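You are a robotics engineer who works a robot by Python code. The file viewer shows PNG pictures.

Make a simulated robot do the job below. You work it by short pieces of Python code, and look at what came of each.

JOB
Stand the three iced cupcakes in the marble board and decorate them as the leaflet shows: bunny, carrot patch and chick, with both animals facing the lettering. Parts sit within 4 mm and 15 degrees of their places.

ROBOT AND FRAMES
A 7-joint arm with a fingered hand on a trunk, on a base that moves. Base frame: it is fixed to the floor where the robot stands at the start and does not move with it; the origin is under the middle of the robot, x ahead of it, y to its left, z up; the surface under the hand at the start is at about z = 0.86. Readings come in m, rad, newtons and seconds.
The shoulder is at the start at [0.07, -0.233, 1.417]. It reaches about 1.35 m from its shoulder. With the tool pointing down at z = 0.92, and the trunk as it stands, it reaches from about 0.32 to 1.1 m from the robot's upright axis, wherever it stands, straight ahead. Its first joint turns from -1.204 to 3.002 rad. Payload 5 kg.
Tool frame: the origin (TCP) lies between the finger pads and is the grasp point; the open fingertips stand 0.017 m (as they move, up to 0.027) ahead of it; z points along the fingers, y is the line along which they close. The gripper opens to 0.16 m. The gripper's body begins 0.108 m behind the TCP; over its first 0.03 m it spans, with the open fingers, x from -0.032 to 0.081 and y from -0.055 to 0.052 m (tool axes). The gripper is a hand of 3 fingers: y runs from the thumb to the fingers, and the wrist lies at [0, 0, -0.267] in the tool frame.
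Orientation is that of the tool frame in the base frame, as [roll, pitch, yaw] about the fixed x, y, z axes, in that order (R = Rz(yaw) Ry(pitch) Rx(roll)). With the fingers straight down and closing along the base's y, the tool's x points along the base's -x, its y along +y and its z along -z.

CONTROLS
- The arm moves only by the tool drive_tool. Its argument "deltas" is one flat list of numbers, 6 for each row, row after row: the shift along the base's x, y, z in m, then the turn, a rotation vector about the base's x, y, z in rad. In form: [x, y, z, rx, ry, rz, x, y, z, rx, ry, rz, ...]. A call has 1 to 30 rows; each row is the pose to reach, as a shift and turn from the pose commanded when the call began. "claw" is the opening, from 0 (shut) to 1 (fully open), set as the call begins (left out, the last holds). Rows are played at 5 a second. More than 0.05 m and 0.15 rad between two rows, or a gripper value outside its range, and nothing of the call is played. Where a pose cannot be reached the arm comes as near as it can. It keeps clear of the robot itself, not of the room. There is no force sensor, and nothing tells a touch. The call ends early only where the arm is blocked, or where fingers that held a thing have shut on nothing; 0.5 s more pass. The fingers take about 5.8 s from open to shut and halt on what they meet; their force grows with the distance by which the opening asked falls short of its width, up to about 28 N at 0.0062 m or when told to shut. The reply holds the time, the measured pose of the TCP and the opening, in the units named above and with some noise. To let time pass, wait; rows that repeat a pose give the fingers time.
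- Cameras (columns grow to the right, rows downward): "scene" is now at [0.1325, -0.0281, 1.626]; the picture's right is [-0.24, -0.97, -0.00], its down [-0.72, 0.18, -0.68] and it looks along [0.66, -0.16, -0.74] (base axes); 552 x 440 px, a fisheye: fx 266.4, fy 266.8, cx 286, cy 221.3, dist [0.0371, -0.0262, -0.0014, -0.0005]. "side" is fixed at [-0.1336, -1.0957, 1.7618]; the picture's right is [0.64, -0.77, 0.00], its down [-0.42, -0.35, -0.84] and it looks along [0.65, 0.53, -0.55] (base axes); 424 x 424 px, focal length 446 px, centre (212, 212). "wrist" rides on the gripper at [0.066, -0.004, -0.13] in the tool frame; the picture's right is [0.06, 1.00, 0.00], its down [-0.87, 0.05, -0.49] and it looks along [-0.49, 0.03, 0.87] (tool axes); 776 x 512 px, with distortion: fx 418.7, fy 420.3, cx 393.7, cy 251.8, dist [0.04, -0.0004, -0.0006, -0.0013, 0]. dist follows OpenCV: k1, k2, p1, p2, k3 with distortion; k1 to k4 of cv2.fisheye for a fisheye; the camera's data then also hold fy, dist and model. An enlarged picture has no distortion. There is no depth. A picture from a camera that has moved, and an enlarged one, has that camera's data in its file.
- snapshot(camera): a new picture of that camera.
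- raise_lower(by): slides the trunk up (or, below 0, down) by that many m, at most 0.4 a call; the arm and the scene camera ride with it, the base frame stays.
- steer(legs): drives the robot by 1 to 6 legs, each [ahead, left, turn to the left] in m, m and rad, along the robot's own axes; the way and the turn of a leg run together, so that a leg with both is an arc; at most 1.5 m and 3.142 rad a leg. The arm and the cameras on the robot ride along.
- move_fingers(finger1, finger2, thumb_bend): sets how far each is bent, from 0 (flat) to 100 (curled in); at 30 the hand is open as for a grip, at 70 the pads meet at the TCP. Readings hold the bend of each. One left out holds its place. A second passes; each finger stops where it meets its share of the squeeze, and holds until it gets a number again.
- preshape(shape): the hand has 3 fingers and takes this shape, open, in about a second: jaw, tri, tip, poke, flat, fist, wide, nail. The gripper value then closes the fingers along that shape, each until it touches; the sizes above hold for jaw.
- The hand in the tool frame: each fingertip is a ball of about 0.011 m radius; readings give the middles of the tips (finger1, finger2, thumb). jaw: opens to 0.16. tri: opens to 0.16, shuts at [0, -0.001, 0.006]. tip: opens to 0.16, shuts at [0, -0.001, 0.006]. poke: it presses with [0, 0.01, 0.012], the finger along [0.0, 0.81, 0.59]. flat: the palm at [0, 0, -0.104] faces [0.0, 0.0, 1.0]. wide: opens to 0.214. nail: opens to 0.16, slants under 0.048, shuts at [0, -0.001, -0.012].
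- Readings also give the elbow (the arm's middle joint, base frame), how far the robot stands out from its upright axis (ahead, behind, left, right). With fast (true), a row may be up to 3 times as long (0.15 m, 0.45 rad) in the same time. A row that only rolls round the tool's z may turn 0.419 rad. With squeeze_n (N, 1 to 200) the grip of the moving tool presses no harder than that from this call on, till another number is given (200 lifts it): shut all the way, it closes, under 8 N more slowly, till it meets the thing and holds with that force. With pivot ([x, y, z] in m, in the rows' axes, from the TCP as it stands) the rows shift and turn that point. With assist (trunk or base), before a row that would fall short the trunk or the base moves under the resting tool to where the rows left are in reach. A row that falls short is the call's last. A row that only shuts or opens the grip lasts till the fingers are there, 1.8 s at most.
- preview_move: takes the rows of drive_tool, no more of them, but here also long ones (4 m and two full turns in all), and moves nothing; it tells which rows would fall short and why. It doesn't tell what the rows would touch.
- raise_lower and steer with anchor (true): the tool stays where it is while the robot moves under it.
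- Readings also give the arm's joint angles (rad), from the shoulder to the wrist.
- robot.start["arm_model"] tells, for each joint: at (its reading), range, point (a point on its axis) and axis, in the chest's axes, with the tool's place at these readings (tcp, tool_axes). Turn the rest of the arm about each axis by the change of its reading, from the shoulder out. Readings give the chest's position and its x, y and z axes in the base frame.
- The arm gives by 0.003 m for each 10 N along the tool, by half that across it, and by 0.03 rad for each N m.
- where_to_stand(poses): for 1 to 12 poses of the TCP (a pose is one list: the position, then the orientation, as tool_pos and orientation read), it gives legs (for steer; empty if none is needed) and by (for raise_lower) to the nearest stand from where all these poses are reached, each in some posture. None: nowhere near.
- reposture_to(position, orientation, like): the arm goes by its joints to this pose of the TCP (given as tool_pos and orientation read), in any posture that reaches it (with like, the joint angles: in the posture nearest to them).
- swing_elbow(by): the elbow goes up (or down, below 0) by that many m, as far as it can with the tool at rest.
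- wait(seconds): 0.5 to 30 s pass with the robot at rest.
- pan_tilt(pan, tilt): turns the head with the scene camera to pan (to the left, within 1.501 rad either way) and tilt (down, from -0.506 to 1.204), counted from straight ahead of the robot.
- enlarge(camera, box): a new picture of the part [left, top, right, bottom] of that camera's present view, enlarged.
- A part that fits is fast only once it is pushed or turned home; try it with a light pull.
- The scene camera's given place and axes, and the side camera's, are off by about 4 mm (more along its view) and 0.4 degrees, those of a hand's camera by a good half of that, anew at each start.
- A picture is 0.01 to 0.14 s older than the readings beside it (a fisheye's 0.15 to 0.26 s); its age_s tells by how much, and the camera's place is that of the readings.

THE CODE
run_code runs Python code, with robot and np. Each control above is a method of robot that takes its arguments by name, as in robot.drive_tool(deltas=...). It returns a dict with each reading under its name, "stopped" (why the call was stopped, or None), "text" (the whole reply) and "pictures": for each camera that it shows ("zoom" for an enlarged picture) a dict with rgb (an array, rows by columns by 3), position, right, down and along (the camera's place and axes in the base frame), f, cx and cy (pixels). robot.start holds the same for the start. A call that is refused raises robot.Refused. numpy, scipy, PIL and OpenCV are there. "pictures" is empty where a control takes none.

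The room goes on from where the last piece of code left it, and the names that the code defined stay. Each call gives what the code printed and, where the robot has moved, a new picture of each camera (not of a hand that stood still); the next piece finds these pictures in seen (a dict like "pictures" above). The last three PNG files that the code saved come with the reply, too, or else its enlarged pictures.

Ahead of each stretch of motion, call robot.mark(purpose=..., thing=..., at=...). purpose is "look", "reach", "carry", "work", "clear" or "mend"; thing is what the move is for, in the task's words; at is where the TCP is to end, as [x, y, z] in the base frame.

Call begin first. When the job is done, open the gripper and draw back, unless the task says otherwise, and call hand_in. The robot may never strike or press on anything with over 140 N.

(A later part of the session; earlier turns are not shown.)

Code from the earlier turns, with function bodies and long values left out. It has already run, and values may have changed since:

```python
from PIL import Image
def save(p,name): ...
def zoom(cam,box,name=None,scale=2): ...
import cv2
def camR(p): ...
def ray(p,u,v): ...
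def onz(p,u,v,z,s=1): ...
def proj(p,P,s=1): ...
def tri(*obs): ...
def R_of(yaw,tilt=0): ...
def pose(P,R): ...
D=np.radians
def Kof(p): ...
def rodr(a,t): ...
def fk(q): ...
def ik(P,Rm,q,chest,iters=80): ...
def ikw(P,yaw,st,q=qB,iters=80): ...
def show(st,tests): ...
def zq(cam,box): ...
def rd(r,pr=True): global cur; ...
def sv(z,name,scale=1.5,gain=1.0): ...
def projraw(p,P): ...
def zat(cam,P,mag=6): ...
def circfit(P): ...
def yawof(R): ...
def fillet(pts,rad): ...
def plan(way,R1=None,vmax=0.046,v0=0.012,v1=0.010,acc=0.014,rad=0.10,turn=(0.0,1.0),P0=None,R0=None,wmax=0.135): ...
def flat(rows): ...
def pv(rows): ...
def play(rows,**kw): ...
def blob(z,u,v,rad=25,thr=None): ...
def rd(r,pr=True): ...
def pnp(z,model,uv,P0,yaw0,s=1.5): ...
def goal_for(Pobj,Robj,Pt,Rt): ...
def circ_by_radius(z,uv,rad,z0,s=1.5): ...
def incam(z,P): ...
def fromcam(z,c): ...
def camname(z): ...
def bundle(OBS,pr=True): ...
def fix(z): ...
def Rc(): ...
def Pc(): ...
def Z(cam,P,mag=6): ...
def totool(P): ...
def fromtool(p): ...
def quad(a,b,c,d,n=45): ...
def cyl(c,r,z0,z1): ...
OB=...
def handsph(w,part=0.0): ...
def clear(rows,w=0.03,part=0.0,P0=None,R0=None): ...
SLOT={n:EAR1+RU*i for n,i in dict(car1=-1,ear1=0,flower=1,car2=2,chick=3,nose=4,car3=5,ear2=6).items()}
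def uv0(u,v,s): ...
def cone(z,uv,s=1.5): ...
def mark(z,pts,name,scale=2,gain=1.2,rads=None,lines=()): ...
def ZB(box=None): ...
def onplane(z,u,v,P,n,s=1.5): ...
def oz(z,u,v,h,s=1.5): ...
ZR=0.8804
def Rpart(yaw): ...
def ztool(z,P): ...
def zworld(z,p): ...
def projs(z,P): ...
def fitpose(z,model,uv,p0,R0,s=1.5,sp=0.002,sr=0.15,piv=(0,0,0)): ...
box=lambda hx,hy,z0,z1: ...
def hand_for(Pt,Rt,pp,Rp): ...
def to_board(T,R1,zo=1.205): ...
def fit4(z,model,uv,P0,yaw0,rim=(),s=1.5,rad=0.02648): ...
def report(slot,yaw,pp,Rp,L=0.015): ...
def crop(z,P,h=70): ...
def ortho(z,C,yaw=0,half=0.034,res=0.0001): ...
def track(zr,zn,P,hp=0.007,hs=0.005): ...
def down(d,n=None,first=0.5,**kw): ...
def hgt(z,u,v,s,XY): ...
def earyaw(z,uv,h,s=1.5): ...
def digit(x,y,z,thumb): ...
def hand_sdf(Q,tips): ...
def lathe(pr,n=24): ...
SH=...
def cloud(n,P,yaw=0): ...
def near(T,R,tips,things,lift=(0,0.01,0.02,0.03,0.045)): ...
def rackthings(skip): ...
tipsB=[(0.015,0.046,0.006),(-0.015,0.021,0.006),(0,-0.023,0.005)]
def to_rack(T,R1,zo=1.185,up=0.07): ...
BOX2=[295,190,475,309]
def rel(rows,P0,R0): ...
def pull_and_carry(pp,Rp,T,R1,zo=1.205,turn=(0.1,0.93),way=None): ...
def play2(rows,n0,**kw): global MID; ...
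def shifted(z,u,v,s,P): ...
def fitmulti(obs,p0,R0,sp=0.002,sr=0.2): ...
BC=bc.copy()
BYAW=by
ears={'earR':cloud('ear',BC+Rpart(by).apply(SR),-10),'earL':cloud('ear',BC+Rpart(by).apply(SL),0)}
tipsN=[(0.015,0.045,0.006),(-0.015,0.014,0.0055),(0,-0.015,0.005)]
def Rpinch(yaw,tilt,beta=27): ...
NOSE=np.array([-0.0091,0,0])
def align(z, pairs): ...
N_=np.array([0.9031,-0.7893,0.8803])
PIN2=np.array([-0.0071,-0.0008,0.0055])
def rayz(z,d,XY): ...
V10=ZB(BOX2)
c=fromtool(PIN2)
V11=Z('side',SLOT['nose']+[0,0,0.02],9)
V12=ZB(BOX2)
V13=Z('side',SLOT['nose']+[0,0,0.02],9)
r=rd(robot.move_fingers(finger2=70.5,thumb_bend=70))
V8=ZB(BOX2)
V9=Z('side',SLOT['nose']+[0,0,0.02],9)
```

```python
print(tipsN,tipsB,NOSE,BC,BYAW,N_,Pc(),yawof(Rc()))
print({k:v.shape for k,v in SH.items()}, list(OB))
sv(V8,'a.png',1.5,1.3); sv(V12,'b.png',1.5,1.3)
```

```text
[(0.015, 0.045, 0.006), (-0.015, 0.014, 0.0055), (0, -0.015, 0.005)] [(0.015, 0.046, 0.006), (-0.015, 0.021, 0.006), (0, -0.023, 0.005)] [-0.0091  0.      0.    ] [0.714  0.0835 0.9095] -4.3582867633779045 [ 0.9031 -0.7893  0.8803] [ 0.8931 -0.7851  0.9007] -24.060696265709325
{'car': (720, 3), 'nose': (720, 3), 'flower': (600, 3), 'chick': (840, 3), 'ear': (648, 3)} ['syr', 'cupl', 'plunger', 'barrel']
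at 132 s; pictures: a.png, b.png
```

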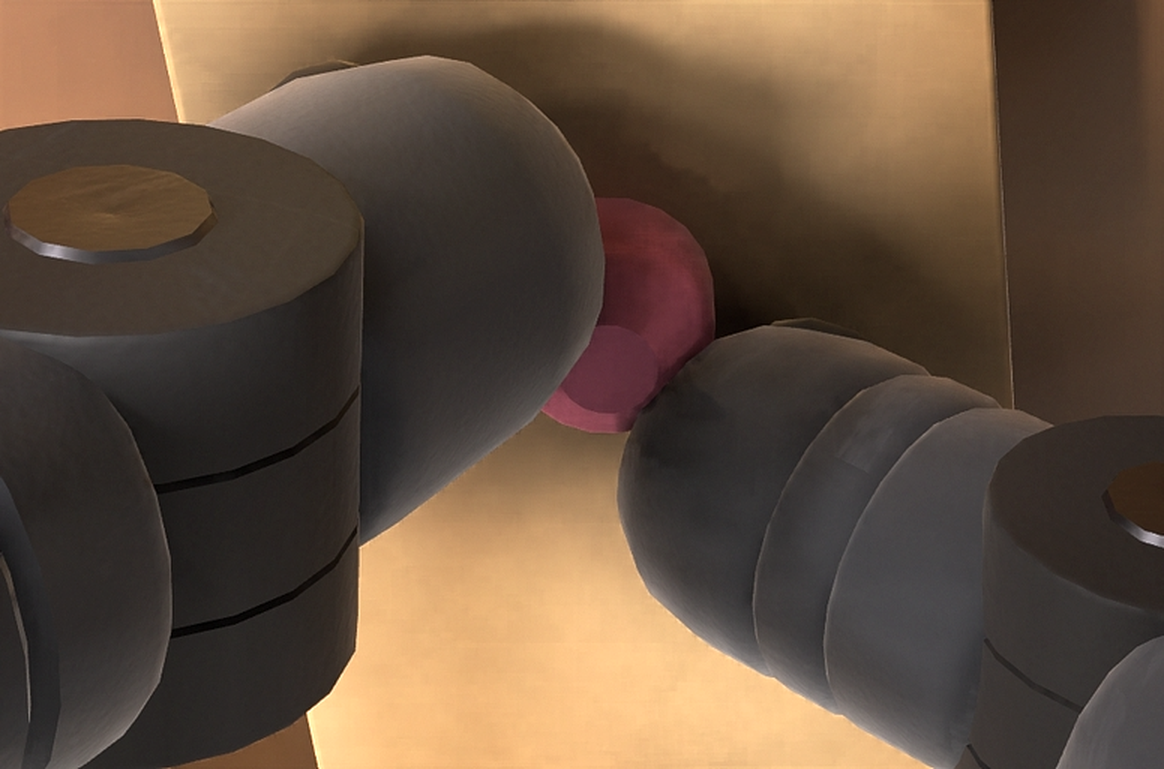

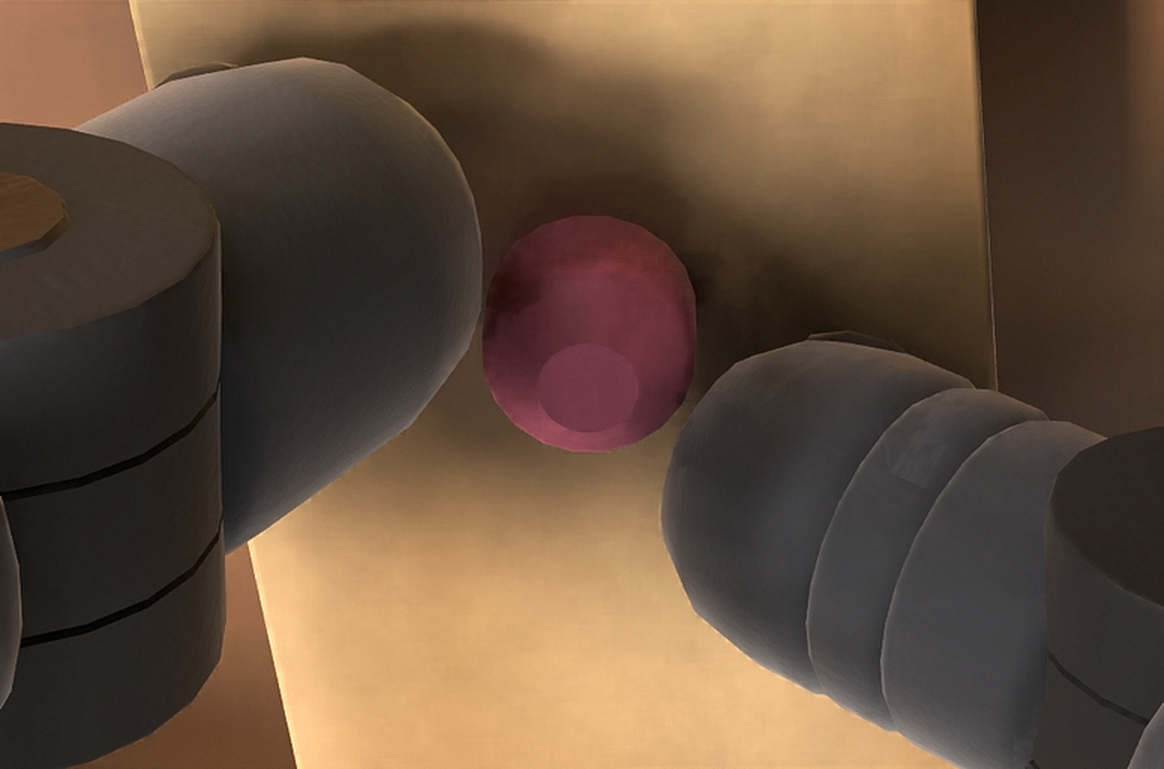

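```python
HN=BC+Rpart(BYAW).apply(NOSE)
robot.mark(purpose='carry',thing='bunny nose',at=[float(x) for x in HN+[-0.007,0,0.02]])
play([[0,0,0.002,0,0,0],[0,0,0.005,0,0,0],[0,0,0.008,0,0,0]])
V9=ZB(BOX2); sv(V9,'a.png',1.5,1.3); print(Pc())
S9=Z('side',N_+[0,0,0.015],9); sv(S9,'b.png',2.5,1.3)
```

```text
stopped None t 133.3 pos [ 0.8962 -0.785   0.9072] ori [-3.138  0.003  2.725] w 0.0429
   q [ 1.553  0.939 -2.105  1.44  -1.025  0.047  0.728] elbow [ 0.5307 -0.8358  1.4914] base [0.25, -0.0921, -0.206] chest [0.2538, -0.1017, 1.5178]
   tips [[0.015, 0.0449, 0.0066], [-0.0146, 0.0117, 0.0062], [-0.0002, -0.0111, 0.0057]] bend [53.0, 70.0, 70.0]
[ 0.8944 -0.7861  0.9081]
at 133 s; pictures: scene, wrist, side, a.png, b.png
```

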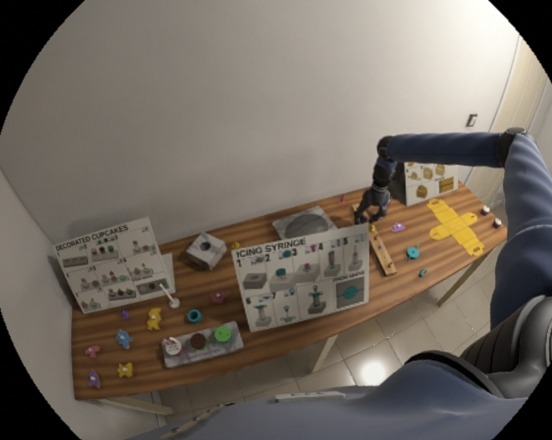

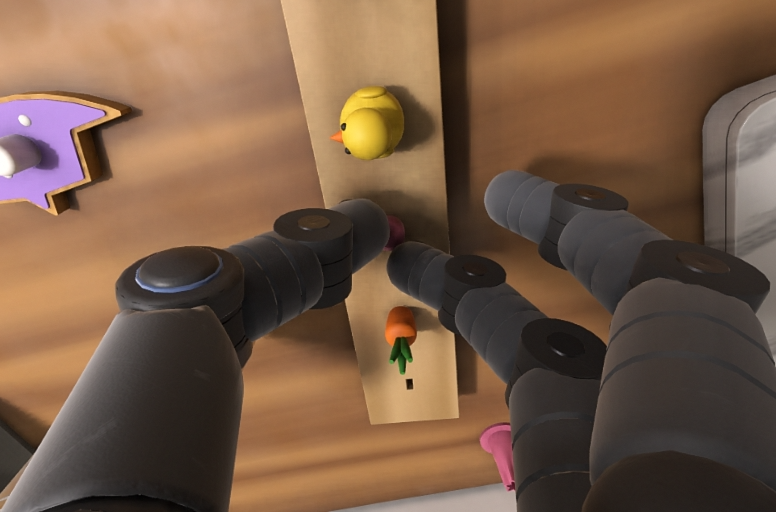

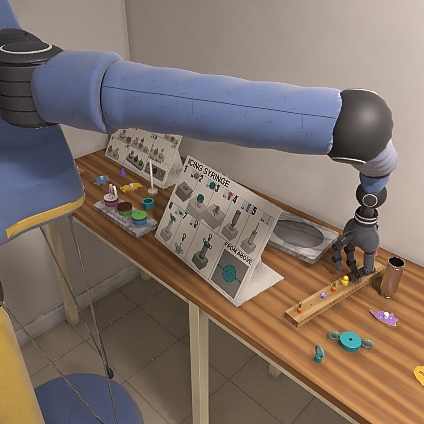

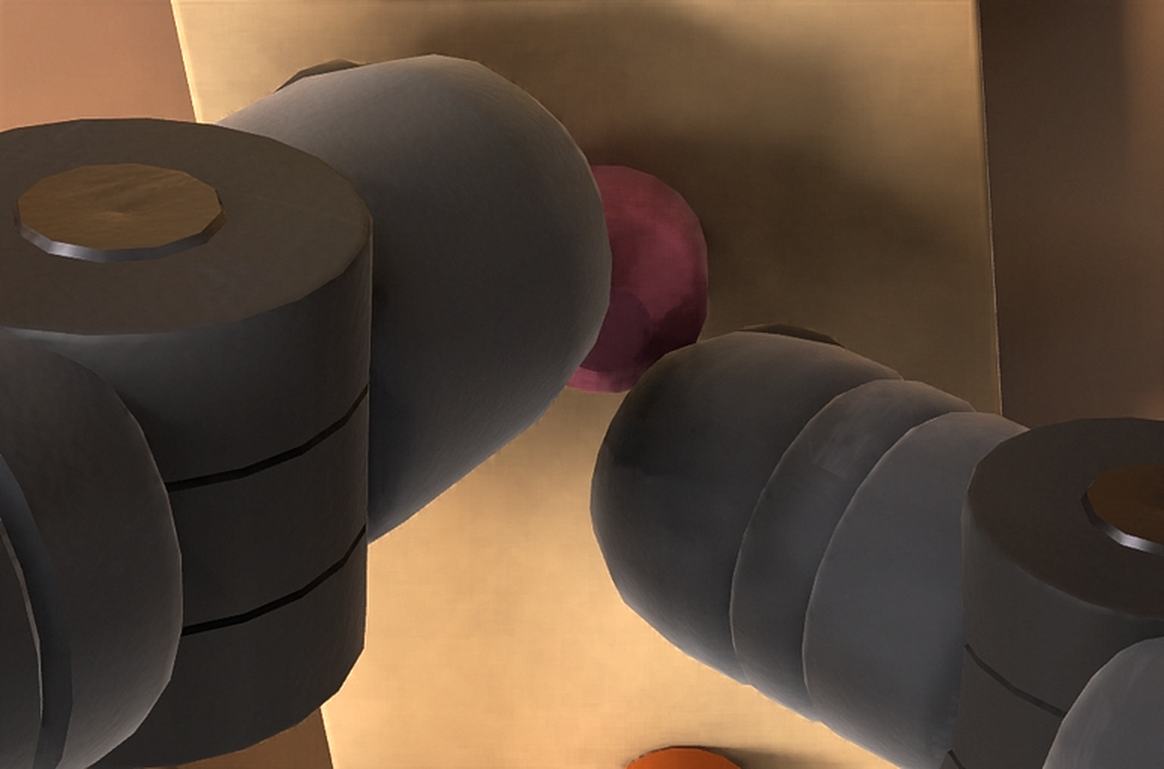

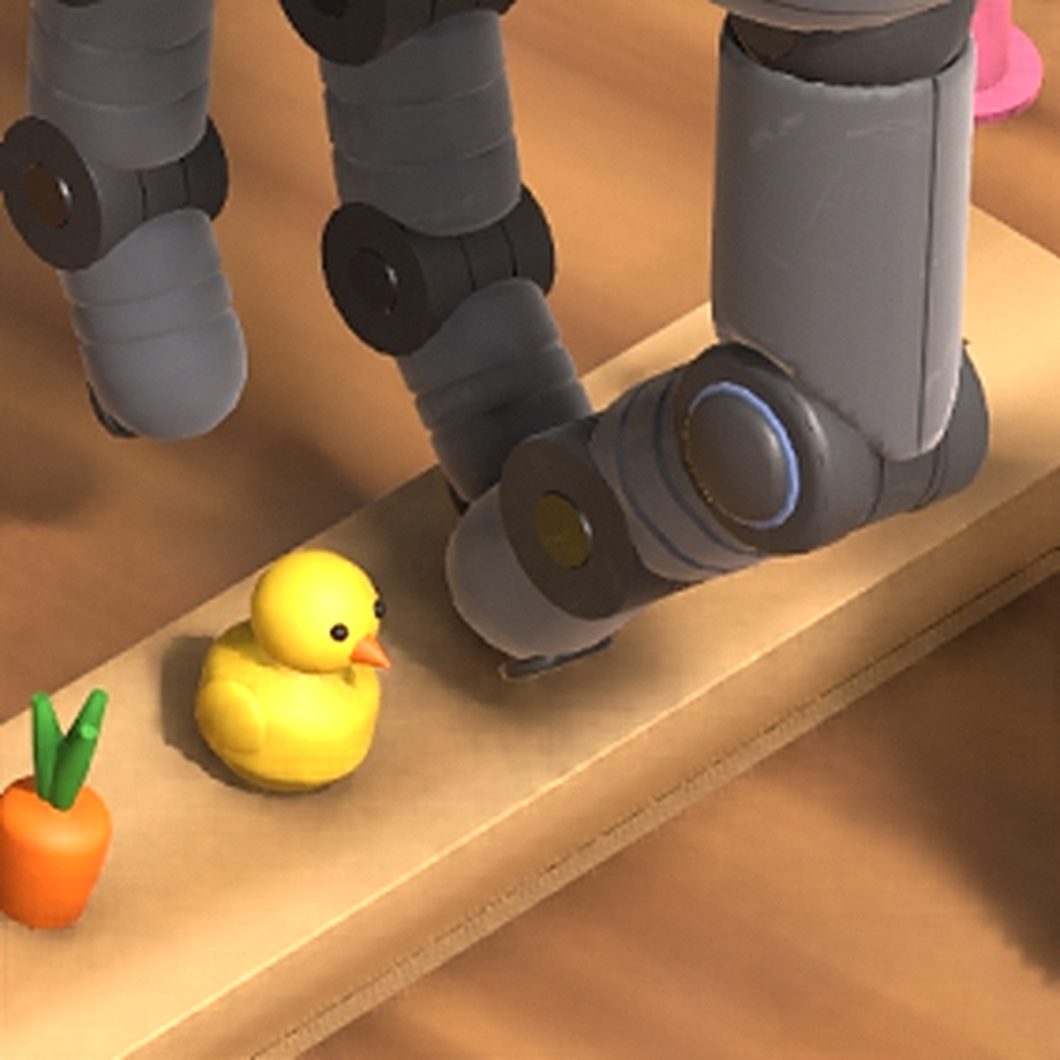

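```python
n=SH['nose']; print(sorted(set((round(float(np.hypot(p[0],p[1]))*1000,1),round(float(p[2])*1000,1)) for p in n),key=lambda t:t[1]))
for w in (0.03,0.05,0.07,0.091):
    tips=[(0.015,w,0.006),(-0.015,w,0.006),(0,-w,0.005)]
    print(w,near(Pc()+[0,0,0.006],Rc(),tips,rackthings('nose'),lift=(0,-0.01)))
print(oz(V9,603,330,ZR+0.0138),oz(V8,608,369,ZR+0.0138),oz(V12,588,388,ZR+0.0138))
print({k:(Rpart(BYAW).inv().apply(v-BC).min(0)*1000,Rpart(BYAW).inv().apply(v-BC).max(0)*1000) for k,v in ears.items()})
C9=Z('scene',N_+[0,0,0.03],6); sv(C9,'a.png',2,1.5)
```

```text
[(5.0, 0.0), (5.3, 0.7), (5.6, 1.4), (5.8, 2.1), (6.1, 2.8), (6.4, 3.4), (6.6, 4.2), (6.6, 5.0), (6.6, 5.9), (6.6, 6.8), (6.6, 7.6), (6.6, 8.5), (6.5, 9.2), (6.2, 9.8), (5.9, 10.4), (5.7, 11.1), (5.4, 11.7), (5.1, 12.3), (4.7, 12.7), (4.3, 12.9), (3.9, 13.2), (3.4, 13.4), (3.0, 13.7), (2.6, 13.9), (0.9, 14.0), (1.7, 14.0), (0.0, 14.0), (2.2, 14.0), (0.4, 14.0), (1.3, 14.0)]
0.03 {'car2': 63.1, 'chick': 19.9, 'car3': 27.6, 'barrel': 22.4}
0.05 {'car2': 69.0, 'chick': 32.6, 'car3': 40.2, 'barrel': 22.0}
0.07 {'car2': 77.3, 'chick': 48.8, 'car3': 56.3, 'barrel': 22.0}
0.091 {'car2': 88.7, 'chick': 67.4, 'car3': 74.7, 'barrel': 22.1}
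[ 0.9014 -0.7899  0.8942] [ 0.8989 -0.7881  0.8942] [ 0.901  -0.7887  0.8942]
{'earR': (array([  6.3417, -20.1805,   0.    ]), array([16.9495, -0.5845, 44.5   ])), 'earL': (array([6.4254, 0.7746, 0.    ]), array([16.6303, 20.2111, 44.5   ]))}
at 133 s; pictures: a.png
```

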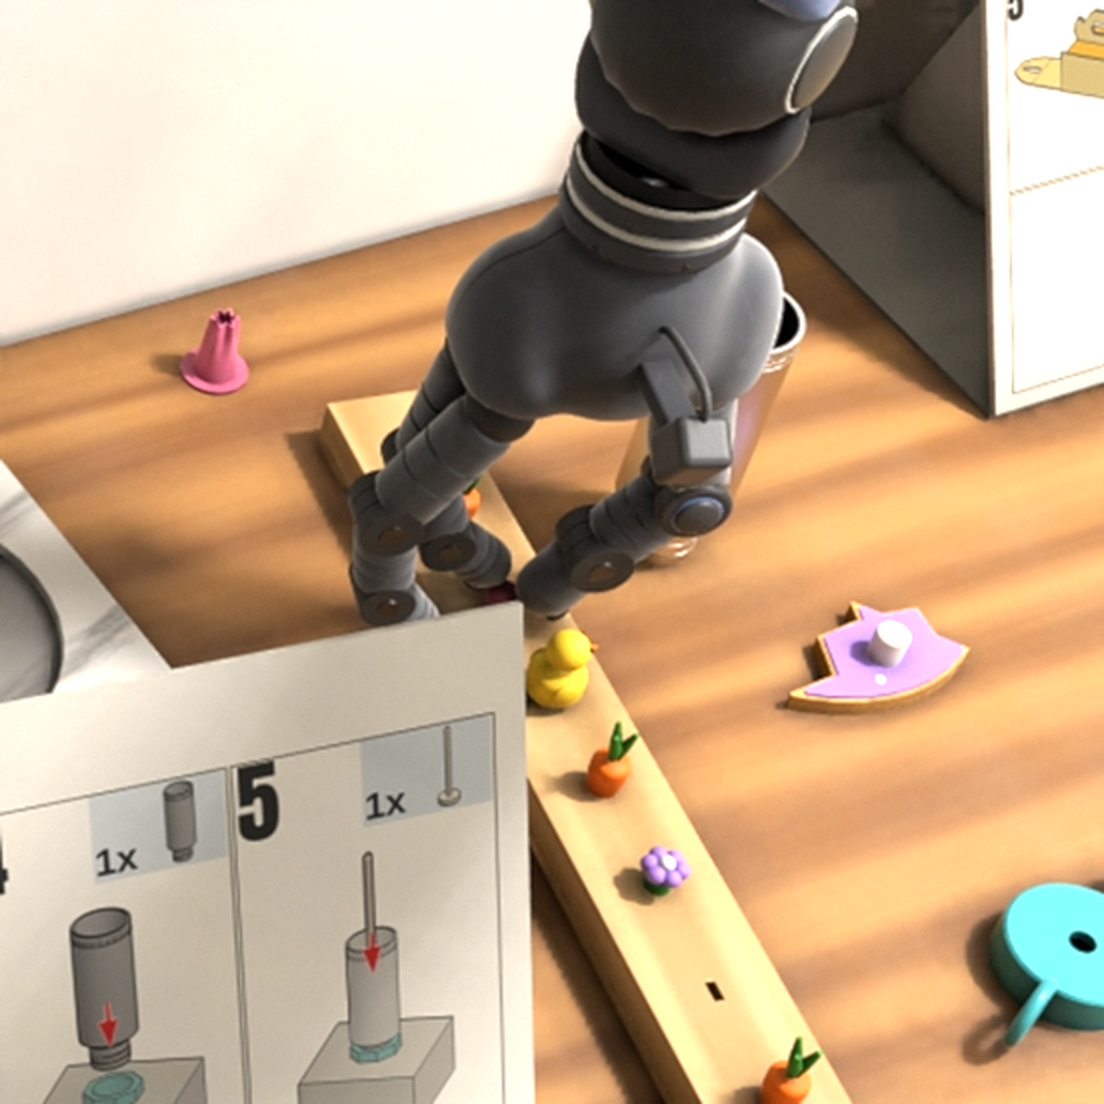

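```python
robot.mark(purpose='mend',thing='bunny nose',at=[0.894,-0.786,0.882])
r=rd(robot.preshape(shape='nail')); print(r['fingertips'],r['bend'])
r=play(np.zeros((3,6)),claw=0.13)
V10=ZB([270,130,510,288]); sv(V10,'a.png',1.5,1.3); print(Pc())
S10=Z('side',N_+[0,0,0.035],7); sv(S10,'b.png',2.5,1.3)
C10=Z('scene',N_+[0,0,0.04],10); sv(C10,'c.png',2,1.5)
```

```text
stopped None t 134.2 pos [ 0.8967 -0.7849  0.9073] ori [-3.138  0.003  2.725] w 0.1586
   q [ 1.553  0.937 -2.103  1.438 -1.025  0.047  0.728] elbow [ 0.5307 -0.8358  1.4914] base [0.25, -0.0921, -0.206] chest [0.2539, -0.1017, 1.5179]
[[0.0156, 0.0864, 0.0068], [-0.0153, 0.0881, 0.0072], [-0.0007, -0.0879, 0.0067]] [32.0, 31.0, 32.0]
stopped None t 137.3 pos [ 0.8967 -0.7849  0.9073] ori [-3.138  0.003  2.725] w 0.0203
   q [ 1.553  0.937 -2.103  1.438 -1.025  0.047  0.728] elbow [ 0.5307 -0.8358  1.4914] base [0.25, -0.0921, -0.206] chest [0.2539, -0.1017, 1.5179]
   tips [[0.0163, 0.0198, -0.0123], [-0.015, 0.0209, -0.0126], [0.0005, -0.0228, -0.0128]] bend [71.0, 71.0, 55.0]
[ 0.8949 -0.786   0.9081]
at 137 s; pictures: scene, wrist, side, a.png, b.png, c.png
```

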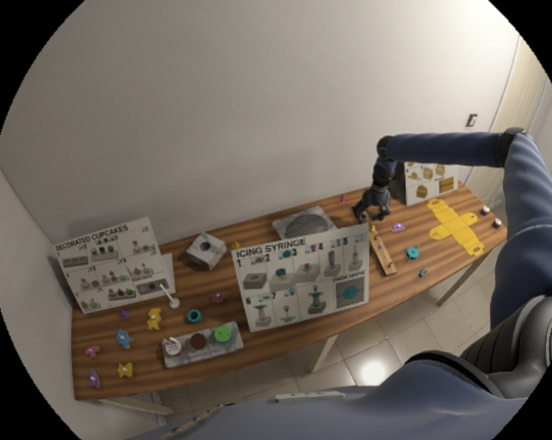

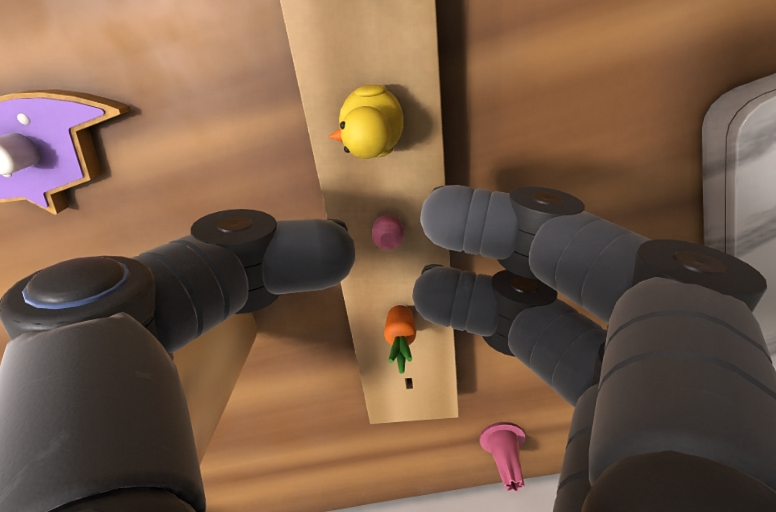

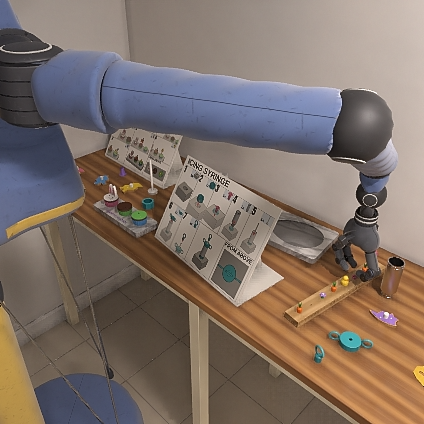

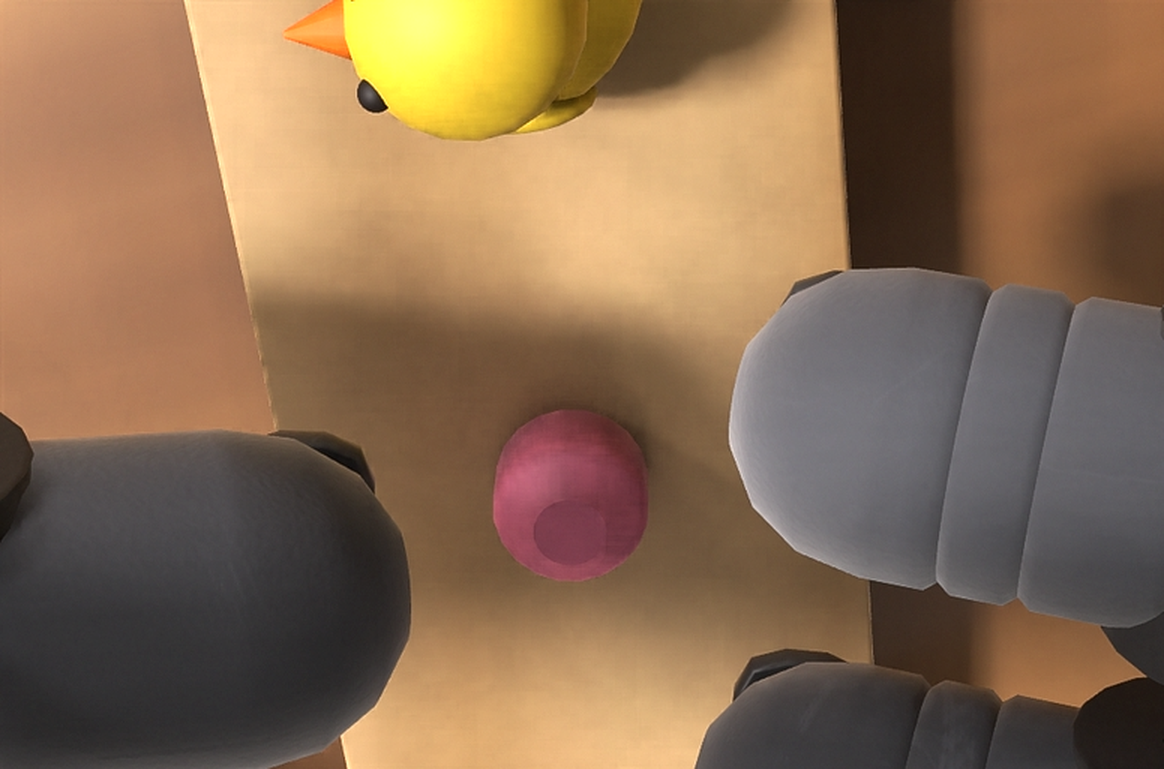

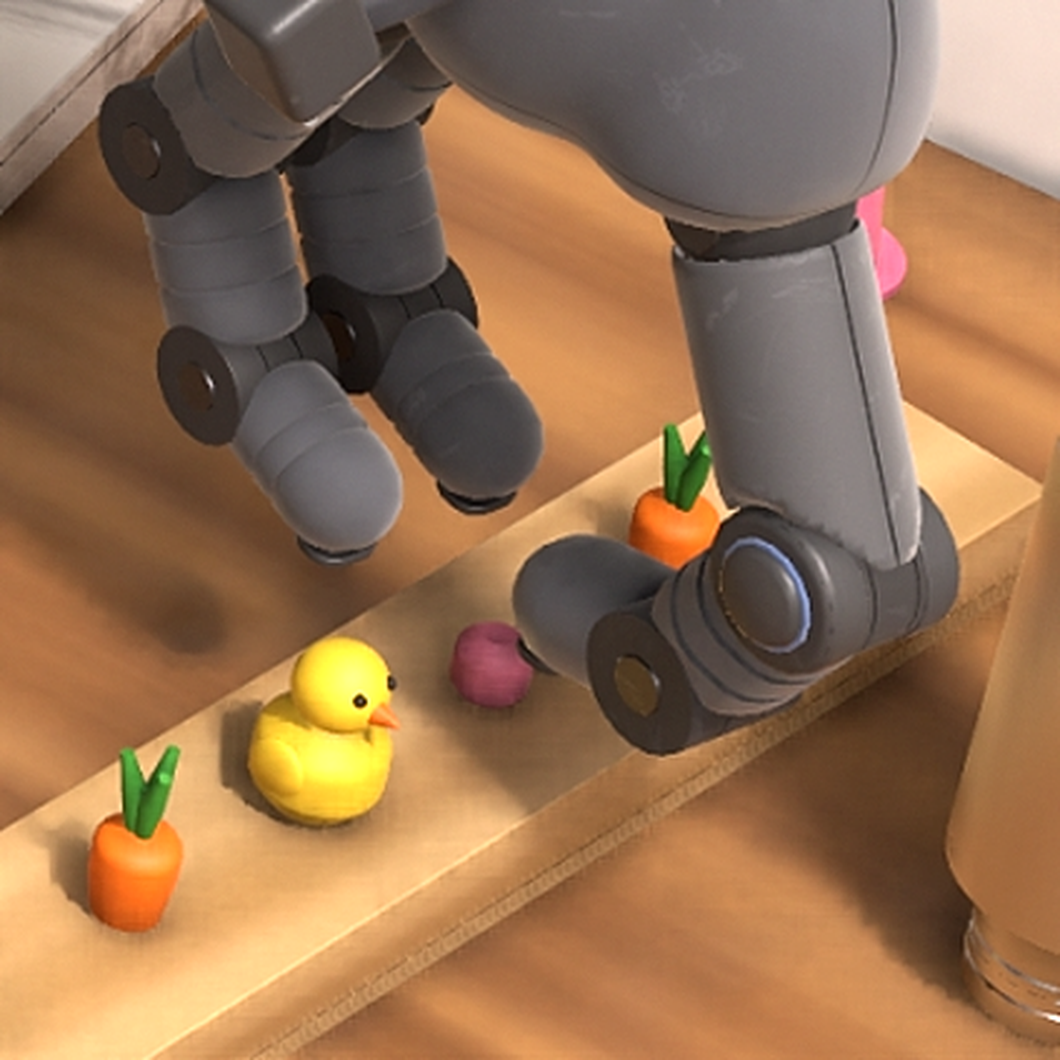

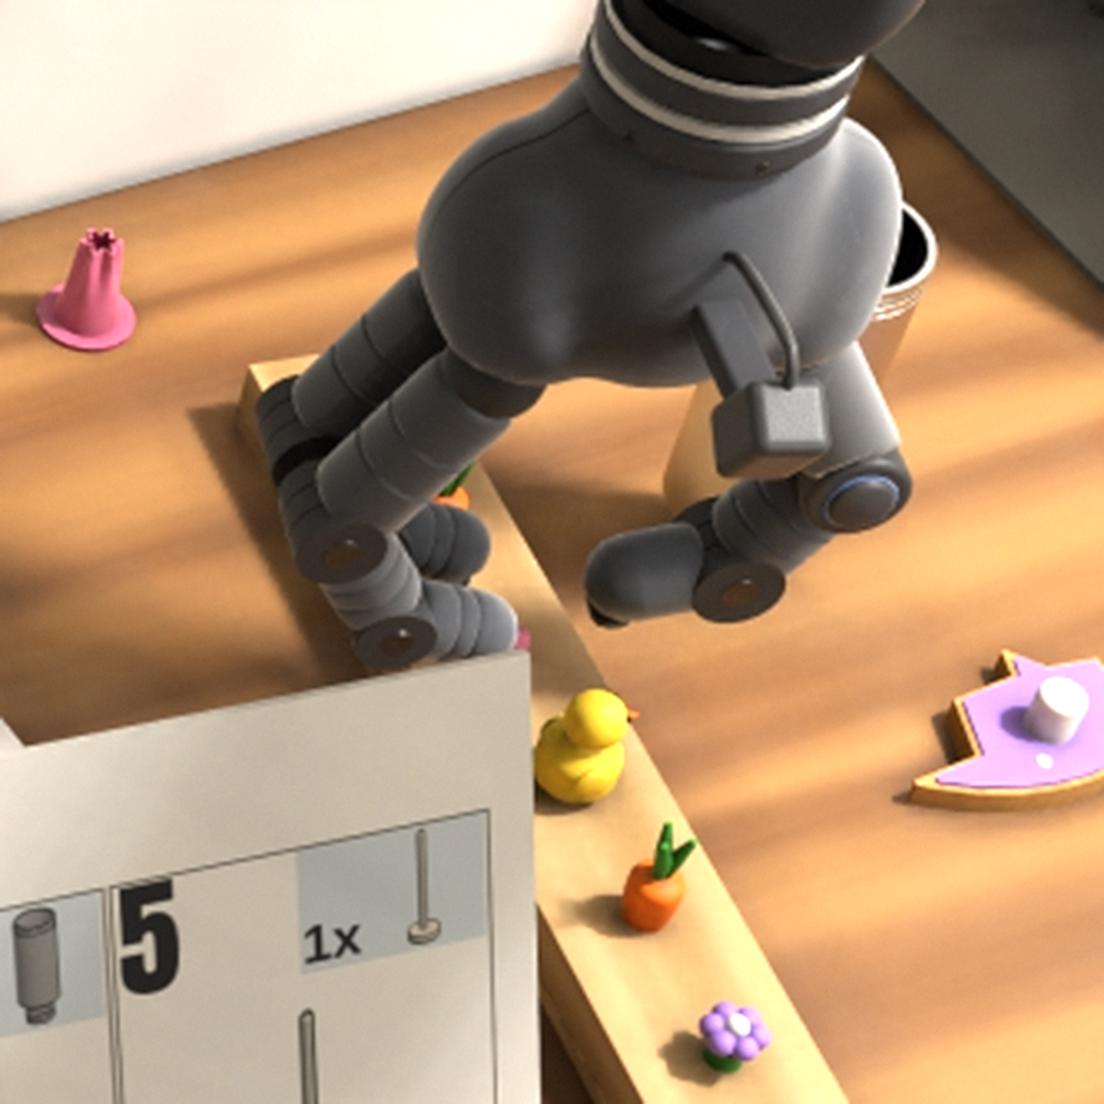

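```python
tp=np.array(cur['fingertips']); print(tp)
W11=ZB([290,170,490,302]); sv(W11,'a.png',1.5,1.8)
S11=Z('side',fromtool([0,0.003,-0.012]),14); sv(S11,'b.png',2.5,1.8)
C11=Z('scene',fromtool([0,-0.01,-0.012]),20); sv(C11,'c.png',2,2.0); print(S11['f'],C11['f'],C10['f'],S10['f'])
```

```text
[[ 0.0163  0.0198 -0.0123]
 [-0.015   0.0209 -0.0126]
 [ 0.0005 -0.0228 -0.0128]]
6240.8 2059.2 2059.2 3120.4
at 137 s; pictures: a.png, b.png, c.png
```

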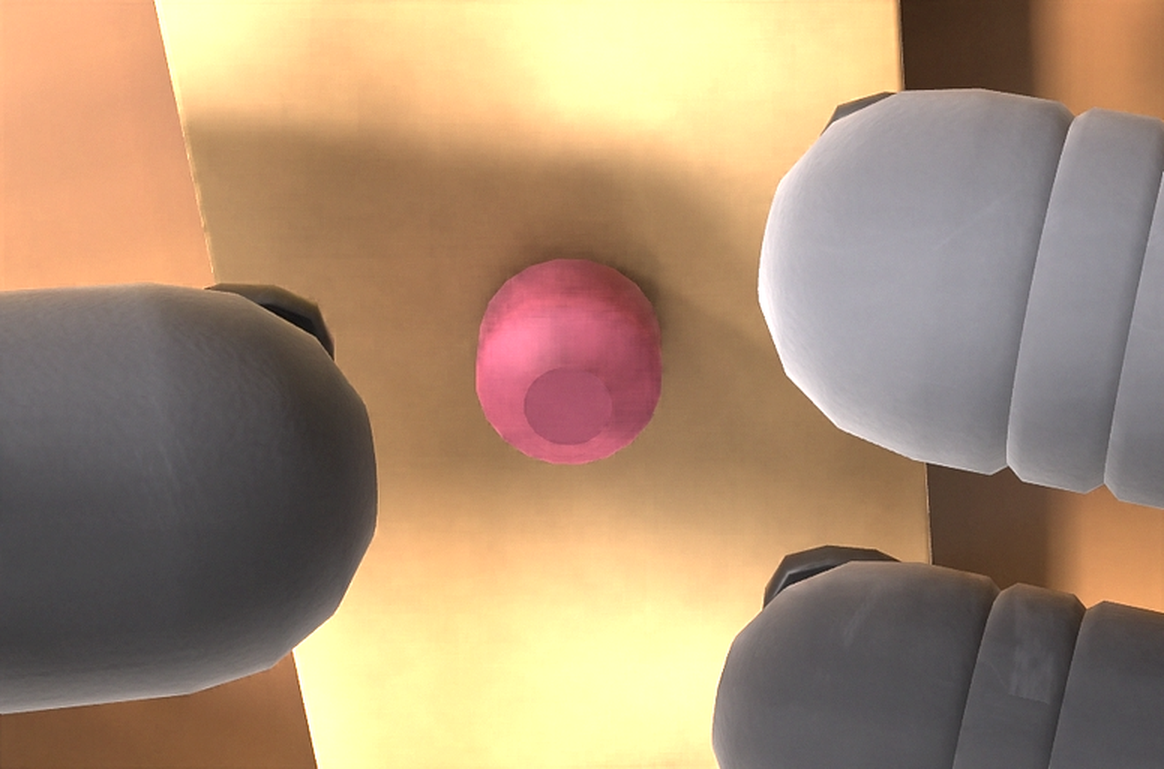

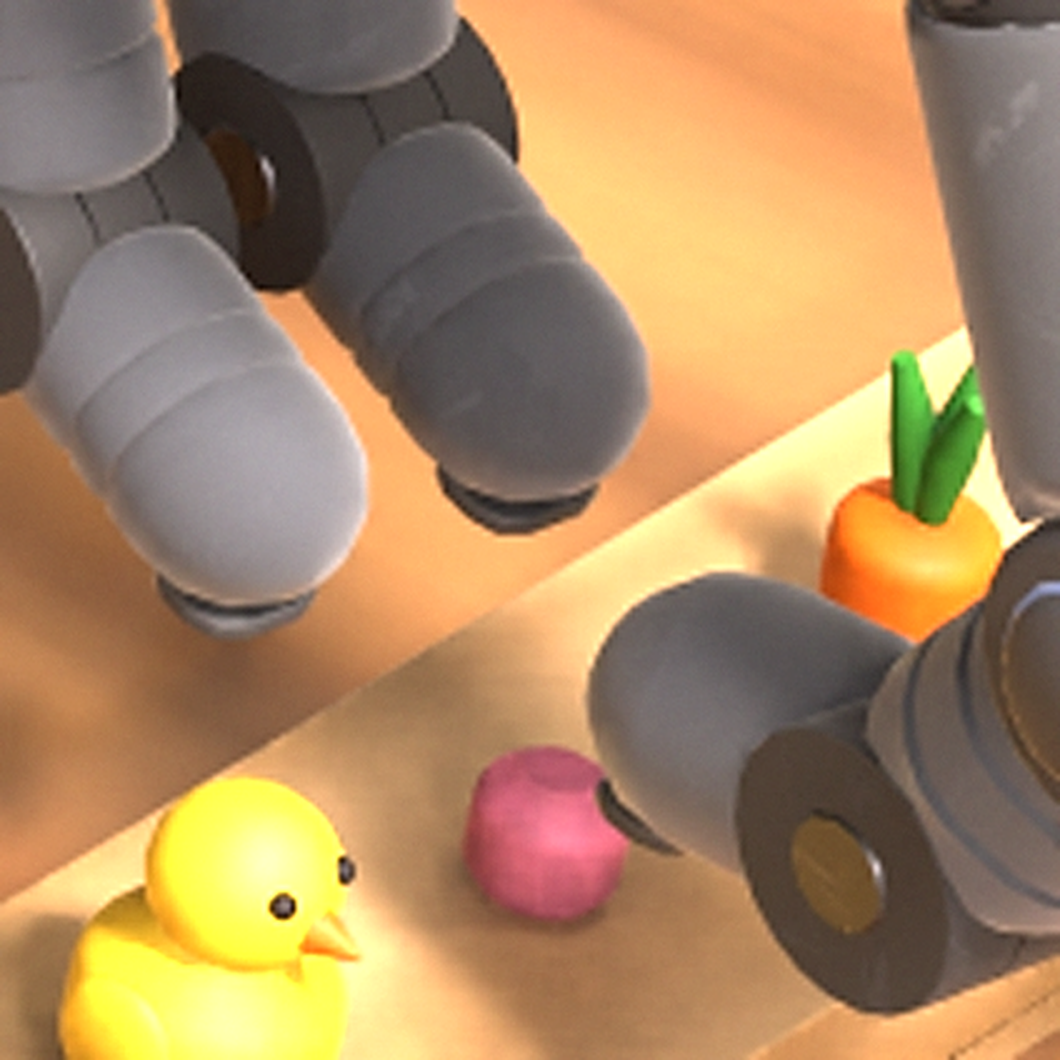

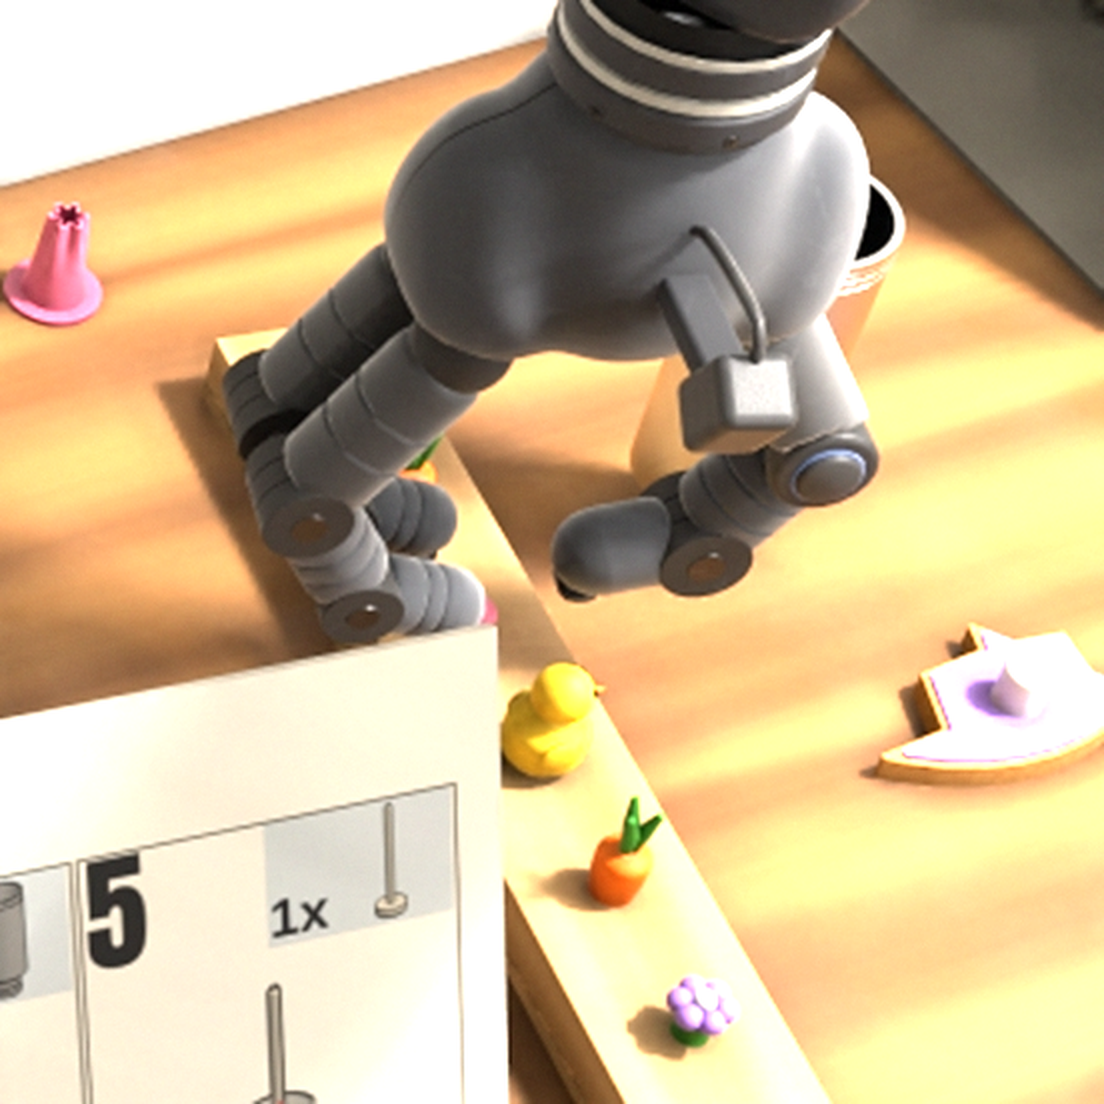

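```python
def dist_pts(z,uv,s,P): 
    out=[]
    for u,v in uv:
        o,d=ray(z,*uv0(u,v,s)); w=np.array(P)-o; out.append(np.linalg.norm(w-d*np.dot(w,d)))
    return np.array(out)
bw={'f1':[(905,90),(822,133),(777,182),(758,270),(785,377),(840,430),(920,463)],'f2':[(713,720),(722,665),(765,607),(850,563),(716,765)],'th':[(205,288),(290,320),(334,360),(368,420),(378,510),(337,612),(275,666),(190,694)]}
bs={'f1':[(345,400),(366,470),(352,540),(310,588),(250,603),(190,592),(150,560)],'f2':[(648,370),(640,425),(610,470),(560,495),(500,497),(450,472),(625,310)],'th':[(735,572),(680,580),(625,612),(595,660),(588,710),(603,770)]}
tp=np.array([[0.0155,0.0205,-0.0122],[-0.015,0.0205,-0.0122],[0,-0.0225,-0.0125]]); RB=dict(f1=0.0104,f2=0.0104,th=0.011)
ctr={}
for k,t in zip(bw,tp):
    a,ang=cone(W11,bw[k]); o=np.array(W11['position']); P=fromtool(t); Q=o+a*np.dot(P-o,a); ctr[k]=Q
    print(k,totool(Q)*1000,'r',np.sin(ang)*np.dot(P-o,a)*1000)
Sa=align(S11,[(ctr[k],cone(S11,bs[k],2.5)[0]) for k in bs]); print([np.sin(cone(S11,bs[k],2.5)[1])*np.linalg.norm(ctr[k]-Sa['position'])*1000 for k in bs])
Wf=ZB([100,100,676,480]); sv(Wf,'a.png',1.5,1.8)
print('thumb joint',totool(onplane(Sa,838,873,fromtool([0.013,0,0]),Rc().apply([1,0,0]),2.5))*1000)
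S10a=dict(S10); S10a['position']=Sa['position']
print('f1 joint',totool(onplane(S10a,196,385,fromtool([0.0272,0,0]),Rc().apply([1,0,0]),2.5))*1000,totool(onplane(S10a,143,150,fromtool([0.0285,0,0]),Rc().apply([1,0,0]),2.5))*1000,totool(onplane(S10a,763,592,fromtool([0.016,0,0]),Rc().apply([1,0,0]),2.5))*1000)
```

```text
f1 [ 15.4852  18.4251 -11.8273] r 10.122001451676716
f2 [-14.5095  18.5006 -11.4913] r 9.995593873749183
th [ -0.0031 -23.0489 -12.5923] r 11.438258628843936
align [[ 0.6227 -1.2401  0.2607]
 [ 0.5227 -0.853   0.3238]
 [ 0.5982 -1.0928  0.3461]]
[np.float64(10.37110945580441), np.float64(10.020818894106828), np.float64(11.263386680987585)]
thumb joint [ 13.     -47.8194 -19.7773]
f1 joint [ 27.2     42.8658 -20.0633] [ 28.5     63.2695 -55.9771] [ 16.     -69.0558 -56.7496]
at 137 s; pictures: a.png
```

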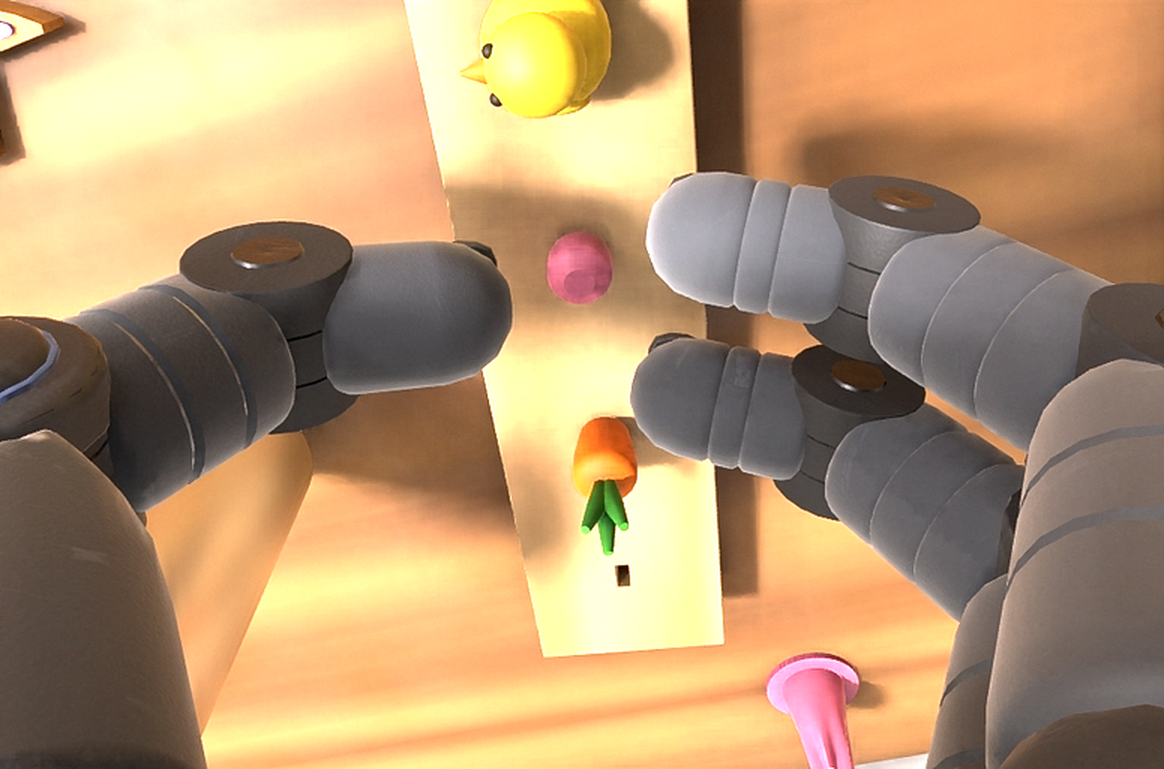

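```python
nw={'f1':[(893,92),(838,104),(823,133)],'f2':[(895,561),(878,550),(828,545),(785,556),(765,585),(763,605)],'th':[(207,288),(220,283),(275,284),(318,303),(333,337),(334,358)]}
ns={'f1':[(157,572),(160,595),(185,620),(218,637),(250,637),(300,615),(316,592)],'f2':[(438,467),(442,492),(465,515),(495,531),(530,532),(580,513),(597,487)],'th':[(600,783),(598,800),(610,825),(640,845),(670,854),(683,851)]}
import matplotlib; matplotlib.use('Agg'); import matplotlib.pyplot as plt
fig,ax=plt.subplots(2,4,figsize=(16,9))
for j,dd in enumerate((9,10,11,12)):
  for k in nw:
    s=-1 if k=='th' else 1; al=D(74 if k=='th' else 71)
    e=np.array([0,-s*np.sin(al),np.cos(al)]); n=np.array([0,s*np.cos(al),np.sin(al)]); c=totool(ctr[k])
    for z,uv,sc,m in ((W11,nw[k],1.5,'o-'),(Sa,ns[k],2.5,'x--')):
        Q=np.array([totool(onplane(z,u,v,fromtool(c+n*dd/1000),Rc().apply(n),sc))-c for u,v in uv])*1000
        a=ax[int(k=='th'),j]; a.plot(Q[:,0],Q@e,m); a.set_title(f'{k} d={dd}'); a.set_aspect('equal'); a.set_xlim(-12,12); a.set_ylim(-6,16); a.grid(True)
plt.tight_layout(); plt.savefig('a.png',dpi=70)
```

```text
Traceback (most recent call last):
  File "code90", line 3, in <module>
    import matplotlib; matplotlib.use('Agg'); import matplotlib.pyplot as plt
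    ^^^^^^^^^^^^^^^^^
ModuleNotFoundError: No module named 'matplotlib'
at 137 s; pictures: none, as the robot has not moved
```

```python
im=np.full((700,1400,3),255,np.uint8)
for j,dd in enumerate((9,10,11,12)):
  for row in (0,1):
    for g in range(-10,11,5): cv2.line(im,(j*350+175+g*14,row*350+20),(j*350+175+g*14,row*350+330),(210,210,210),1)
    for g in range(-5,16,5): cv2.line(im,(j*350+20,row*350+250-g*14),(j*350+330,row*350+250-g*14),(210,210,210) if g else (100,100,100),1)
  for k in nw:
    s=-1 if k=='th' else 1; al=D(74 if k=='th' else 71)
    e=np.array([0,-s*np.sin(al),np.cos(al)]); n=np.array([0,s*np.cos(al),np.sin(al)]); c=totool(ctr[k])
    for z,uv,sc,col in ((W11,nw[k],1.5,(255,0,0)),(Sa,ns[k],2.5,(0,0,255))):
        Q=np.array([totool(onplane(z,u,v,fromtool(c+n*dd/1000),Rc().apply(n),sc))-c for u,v in uv])*1000
        pts=np.c_[j*350+175+Q[:,0]*14,int(k=='th')*350+250-(Q@e)*14].astype(np.int32)
        cv2.polylines(im,[pts],False,col,1,cv2.LINE_AA); cv2.putText(im,f'd={dd}',(j*350+20,int(k=='th')*350+15),0,0.5,(0,0,0))
Image.fromarray(im).save('a.png')
```

```text
at 137 s; pictures: a.png
```

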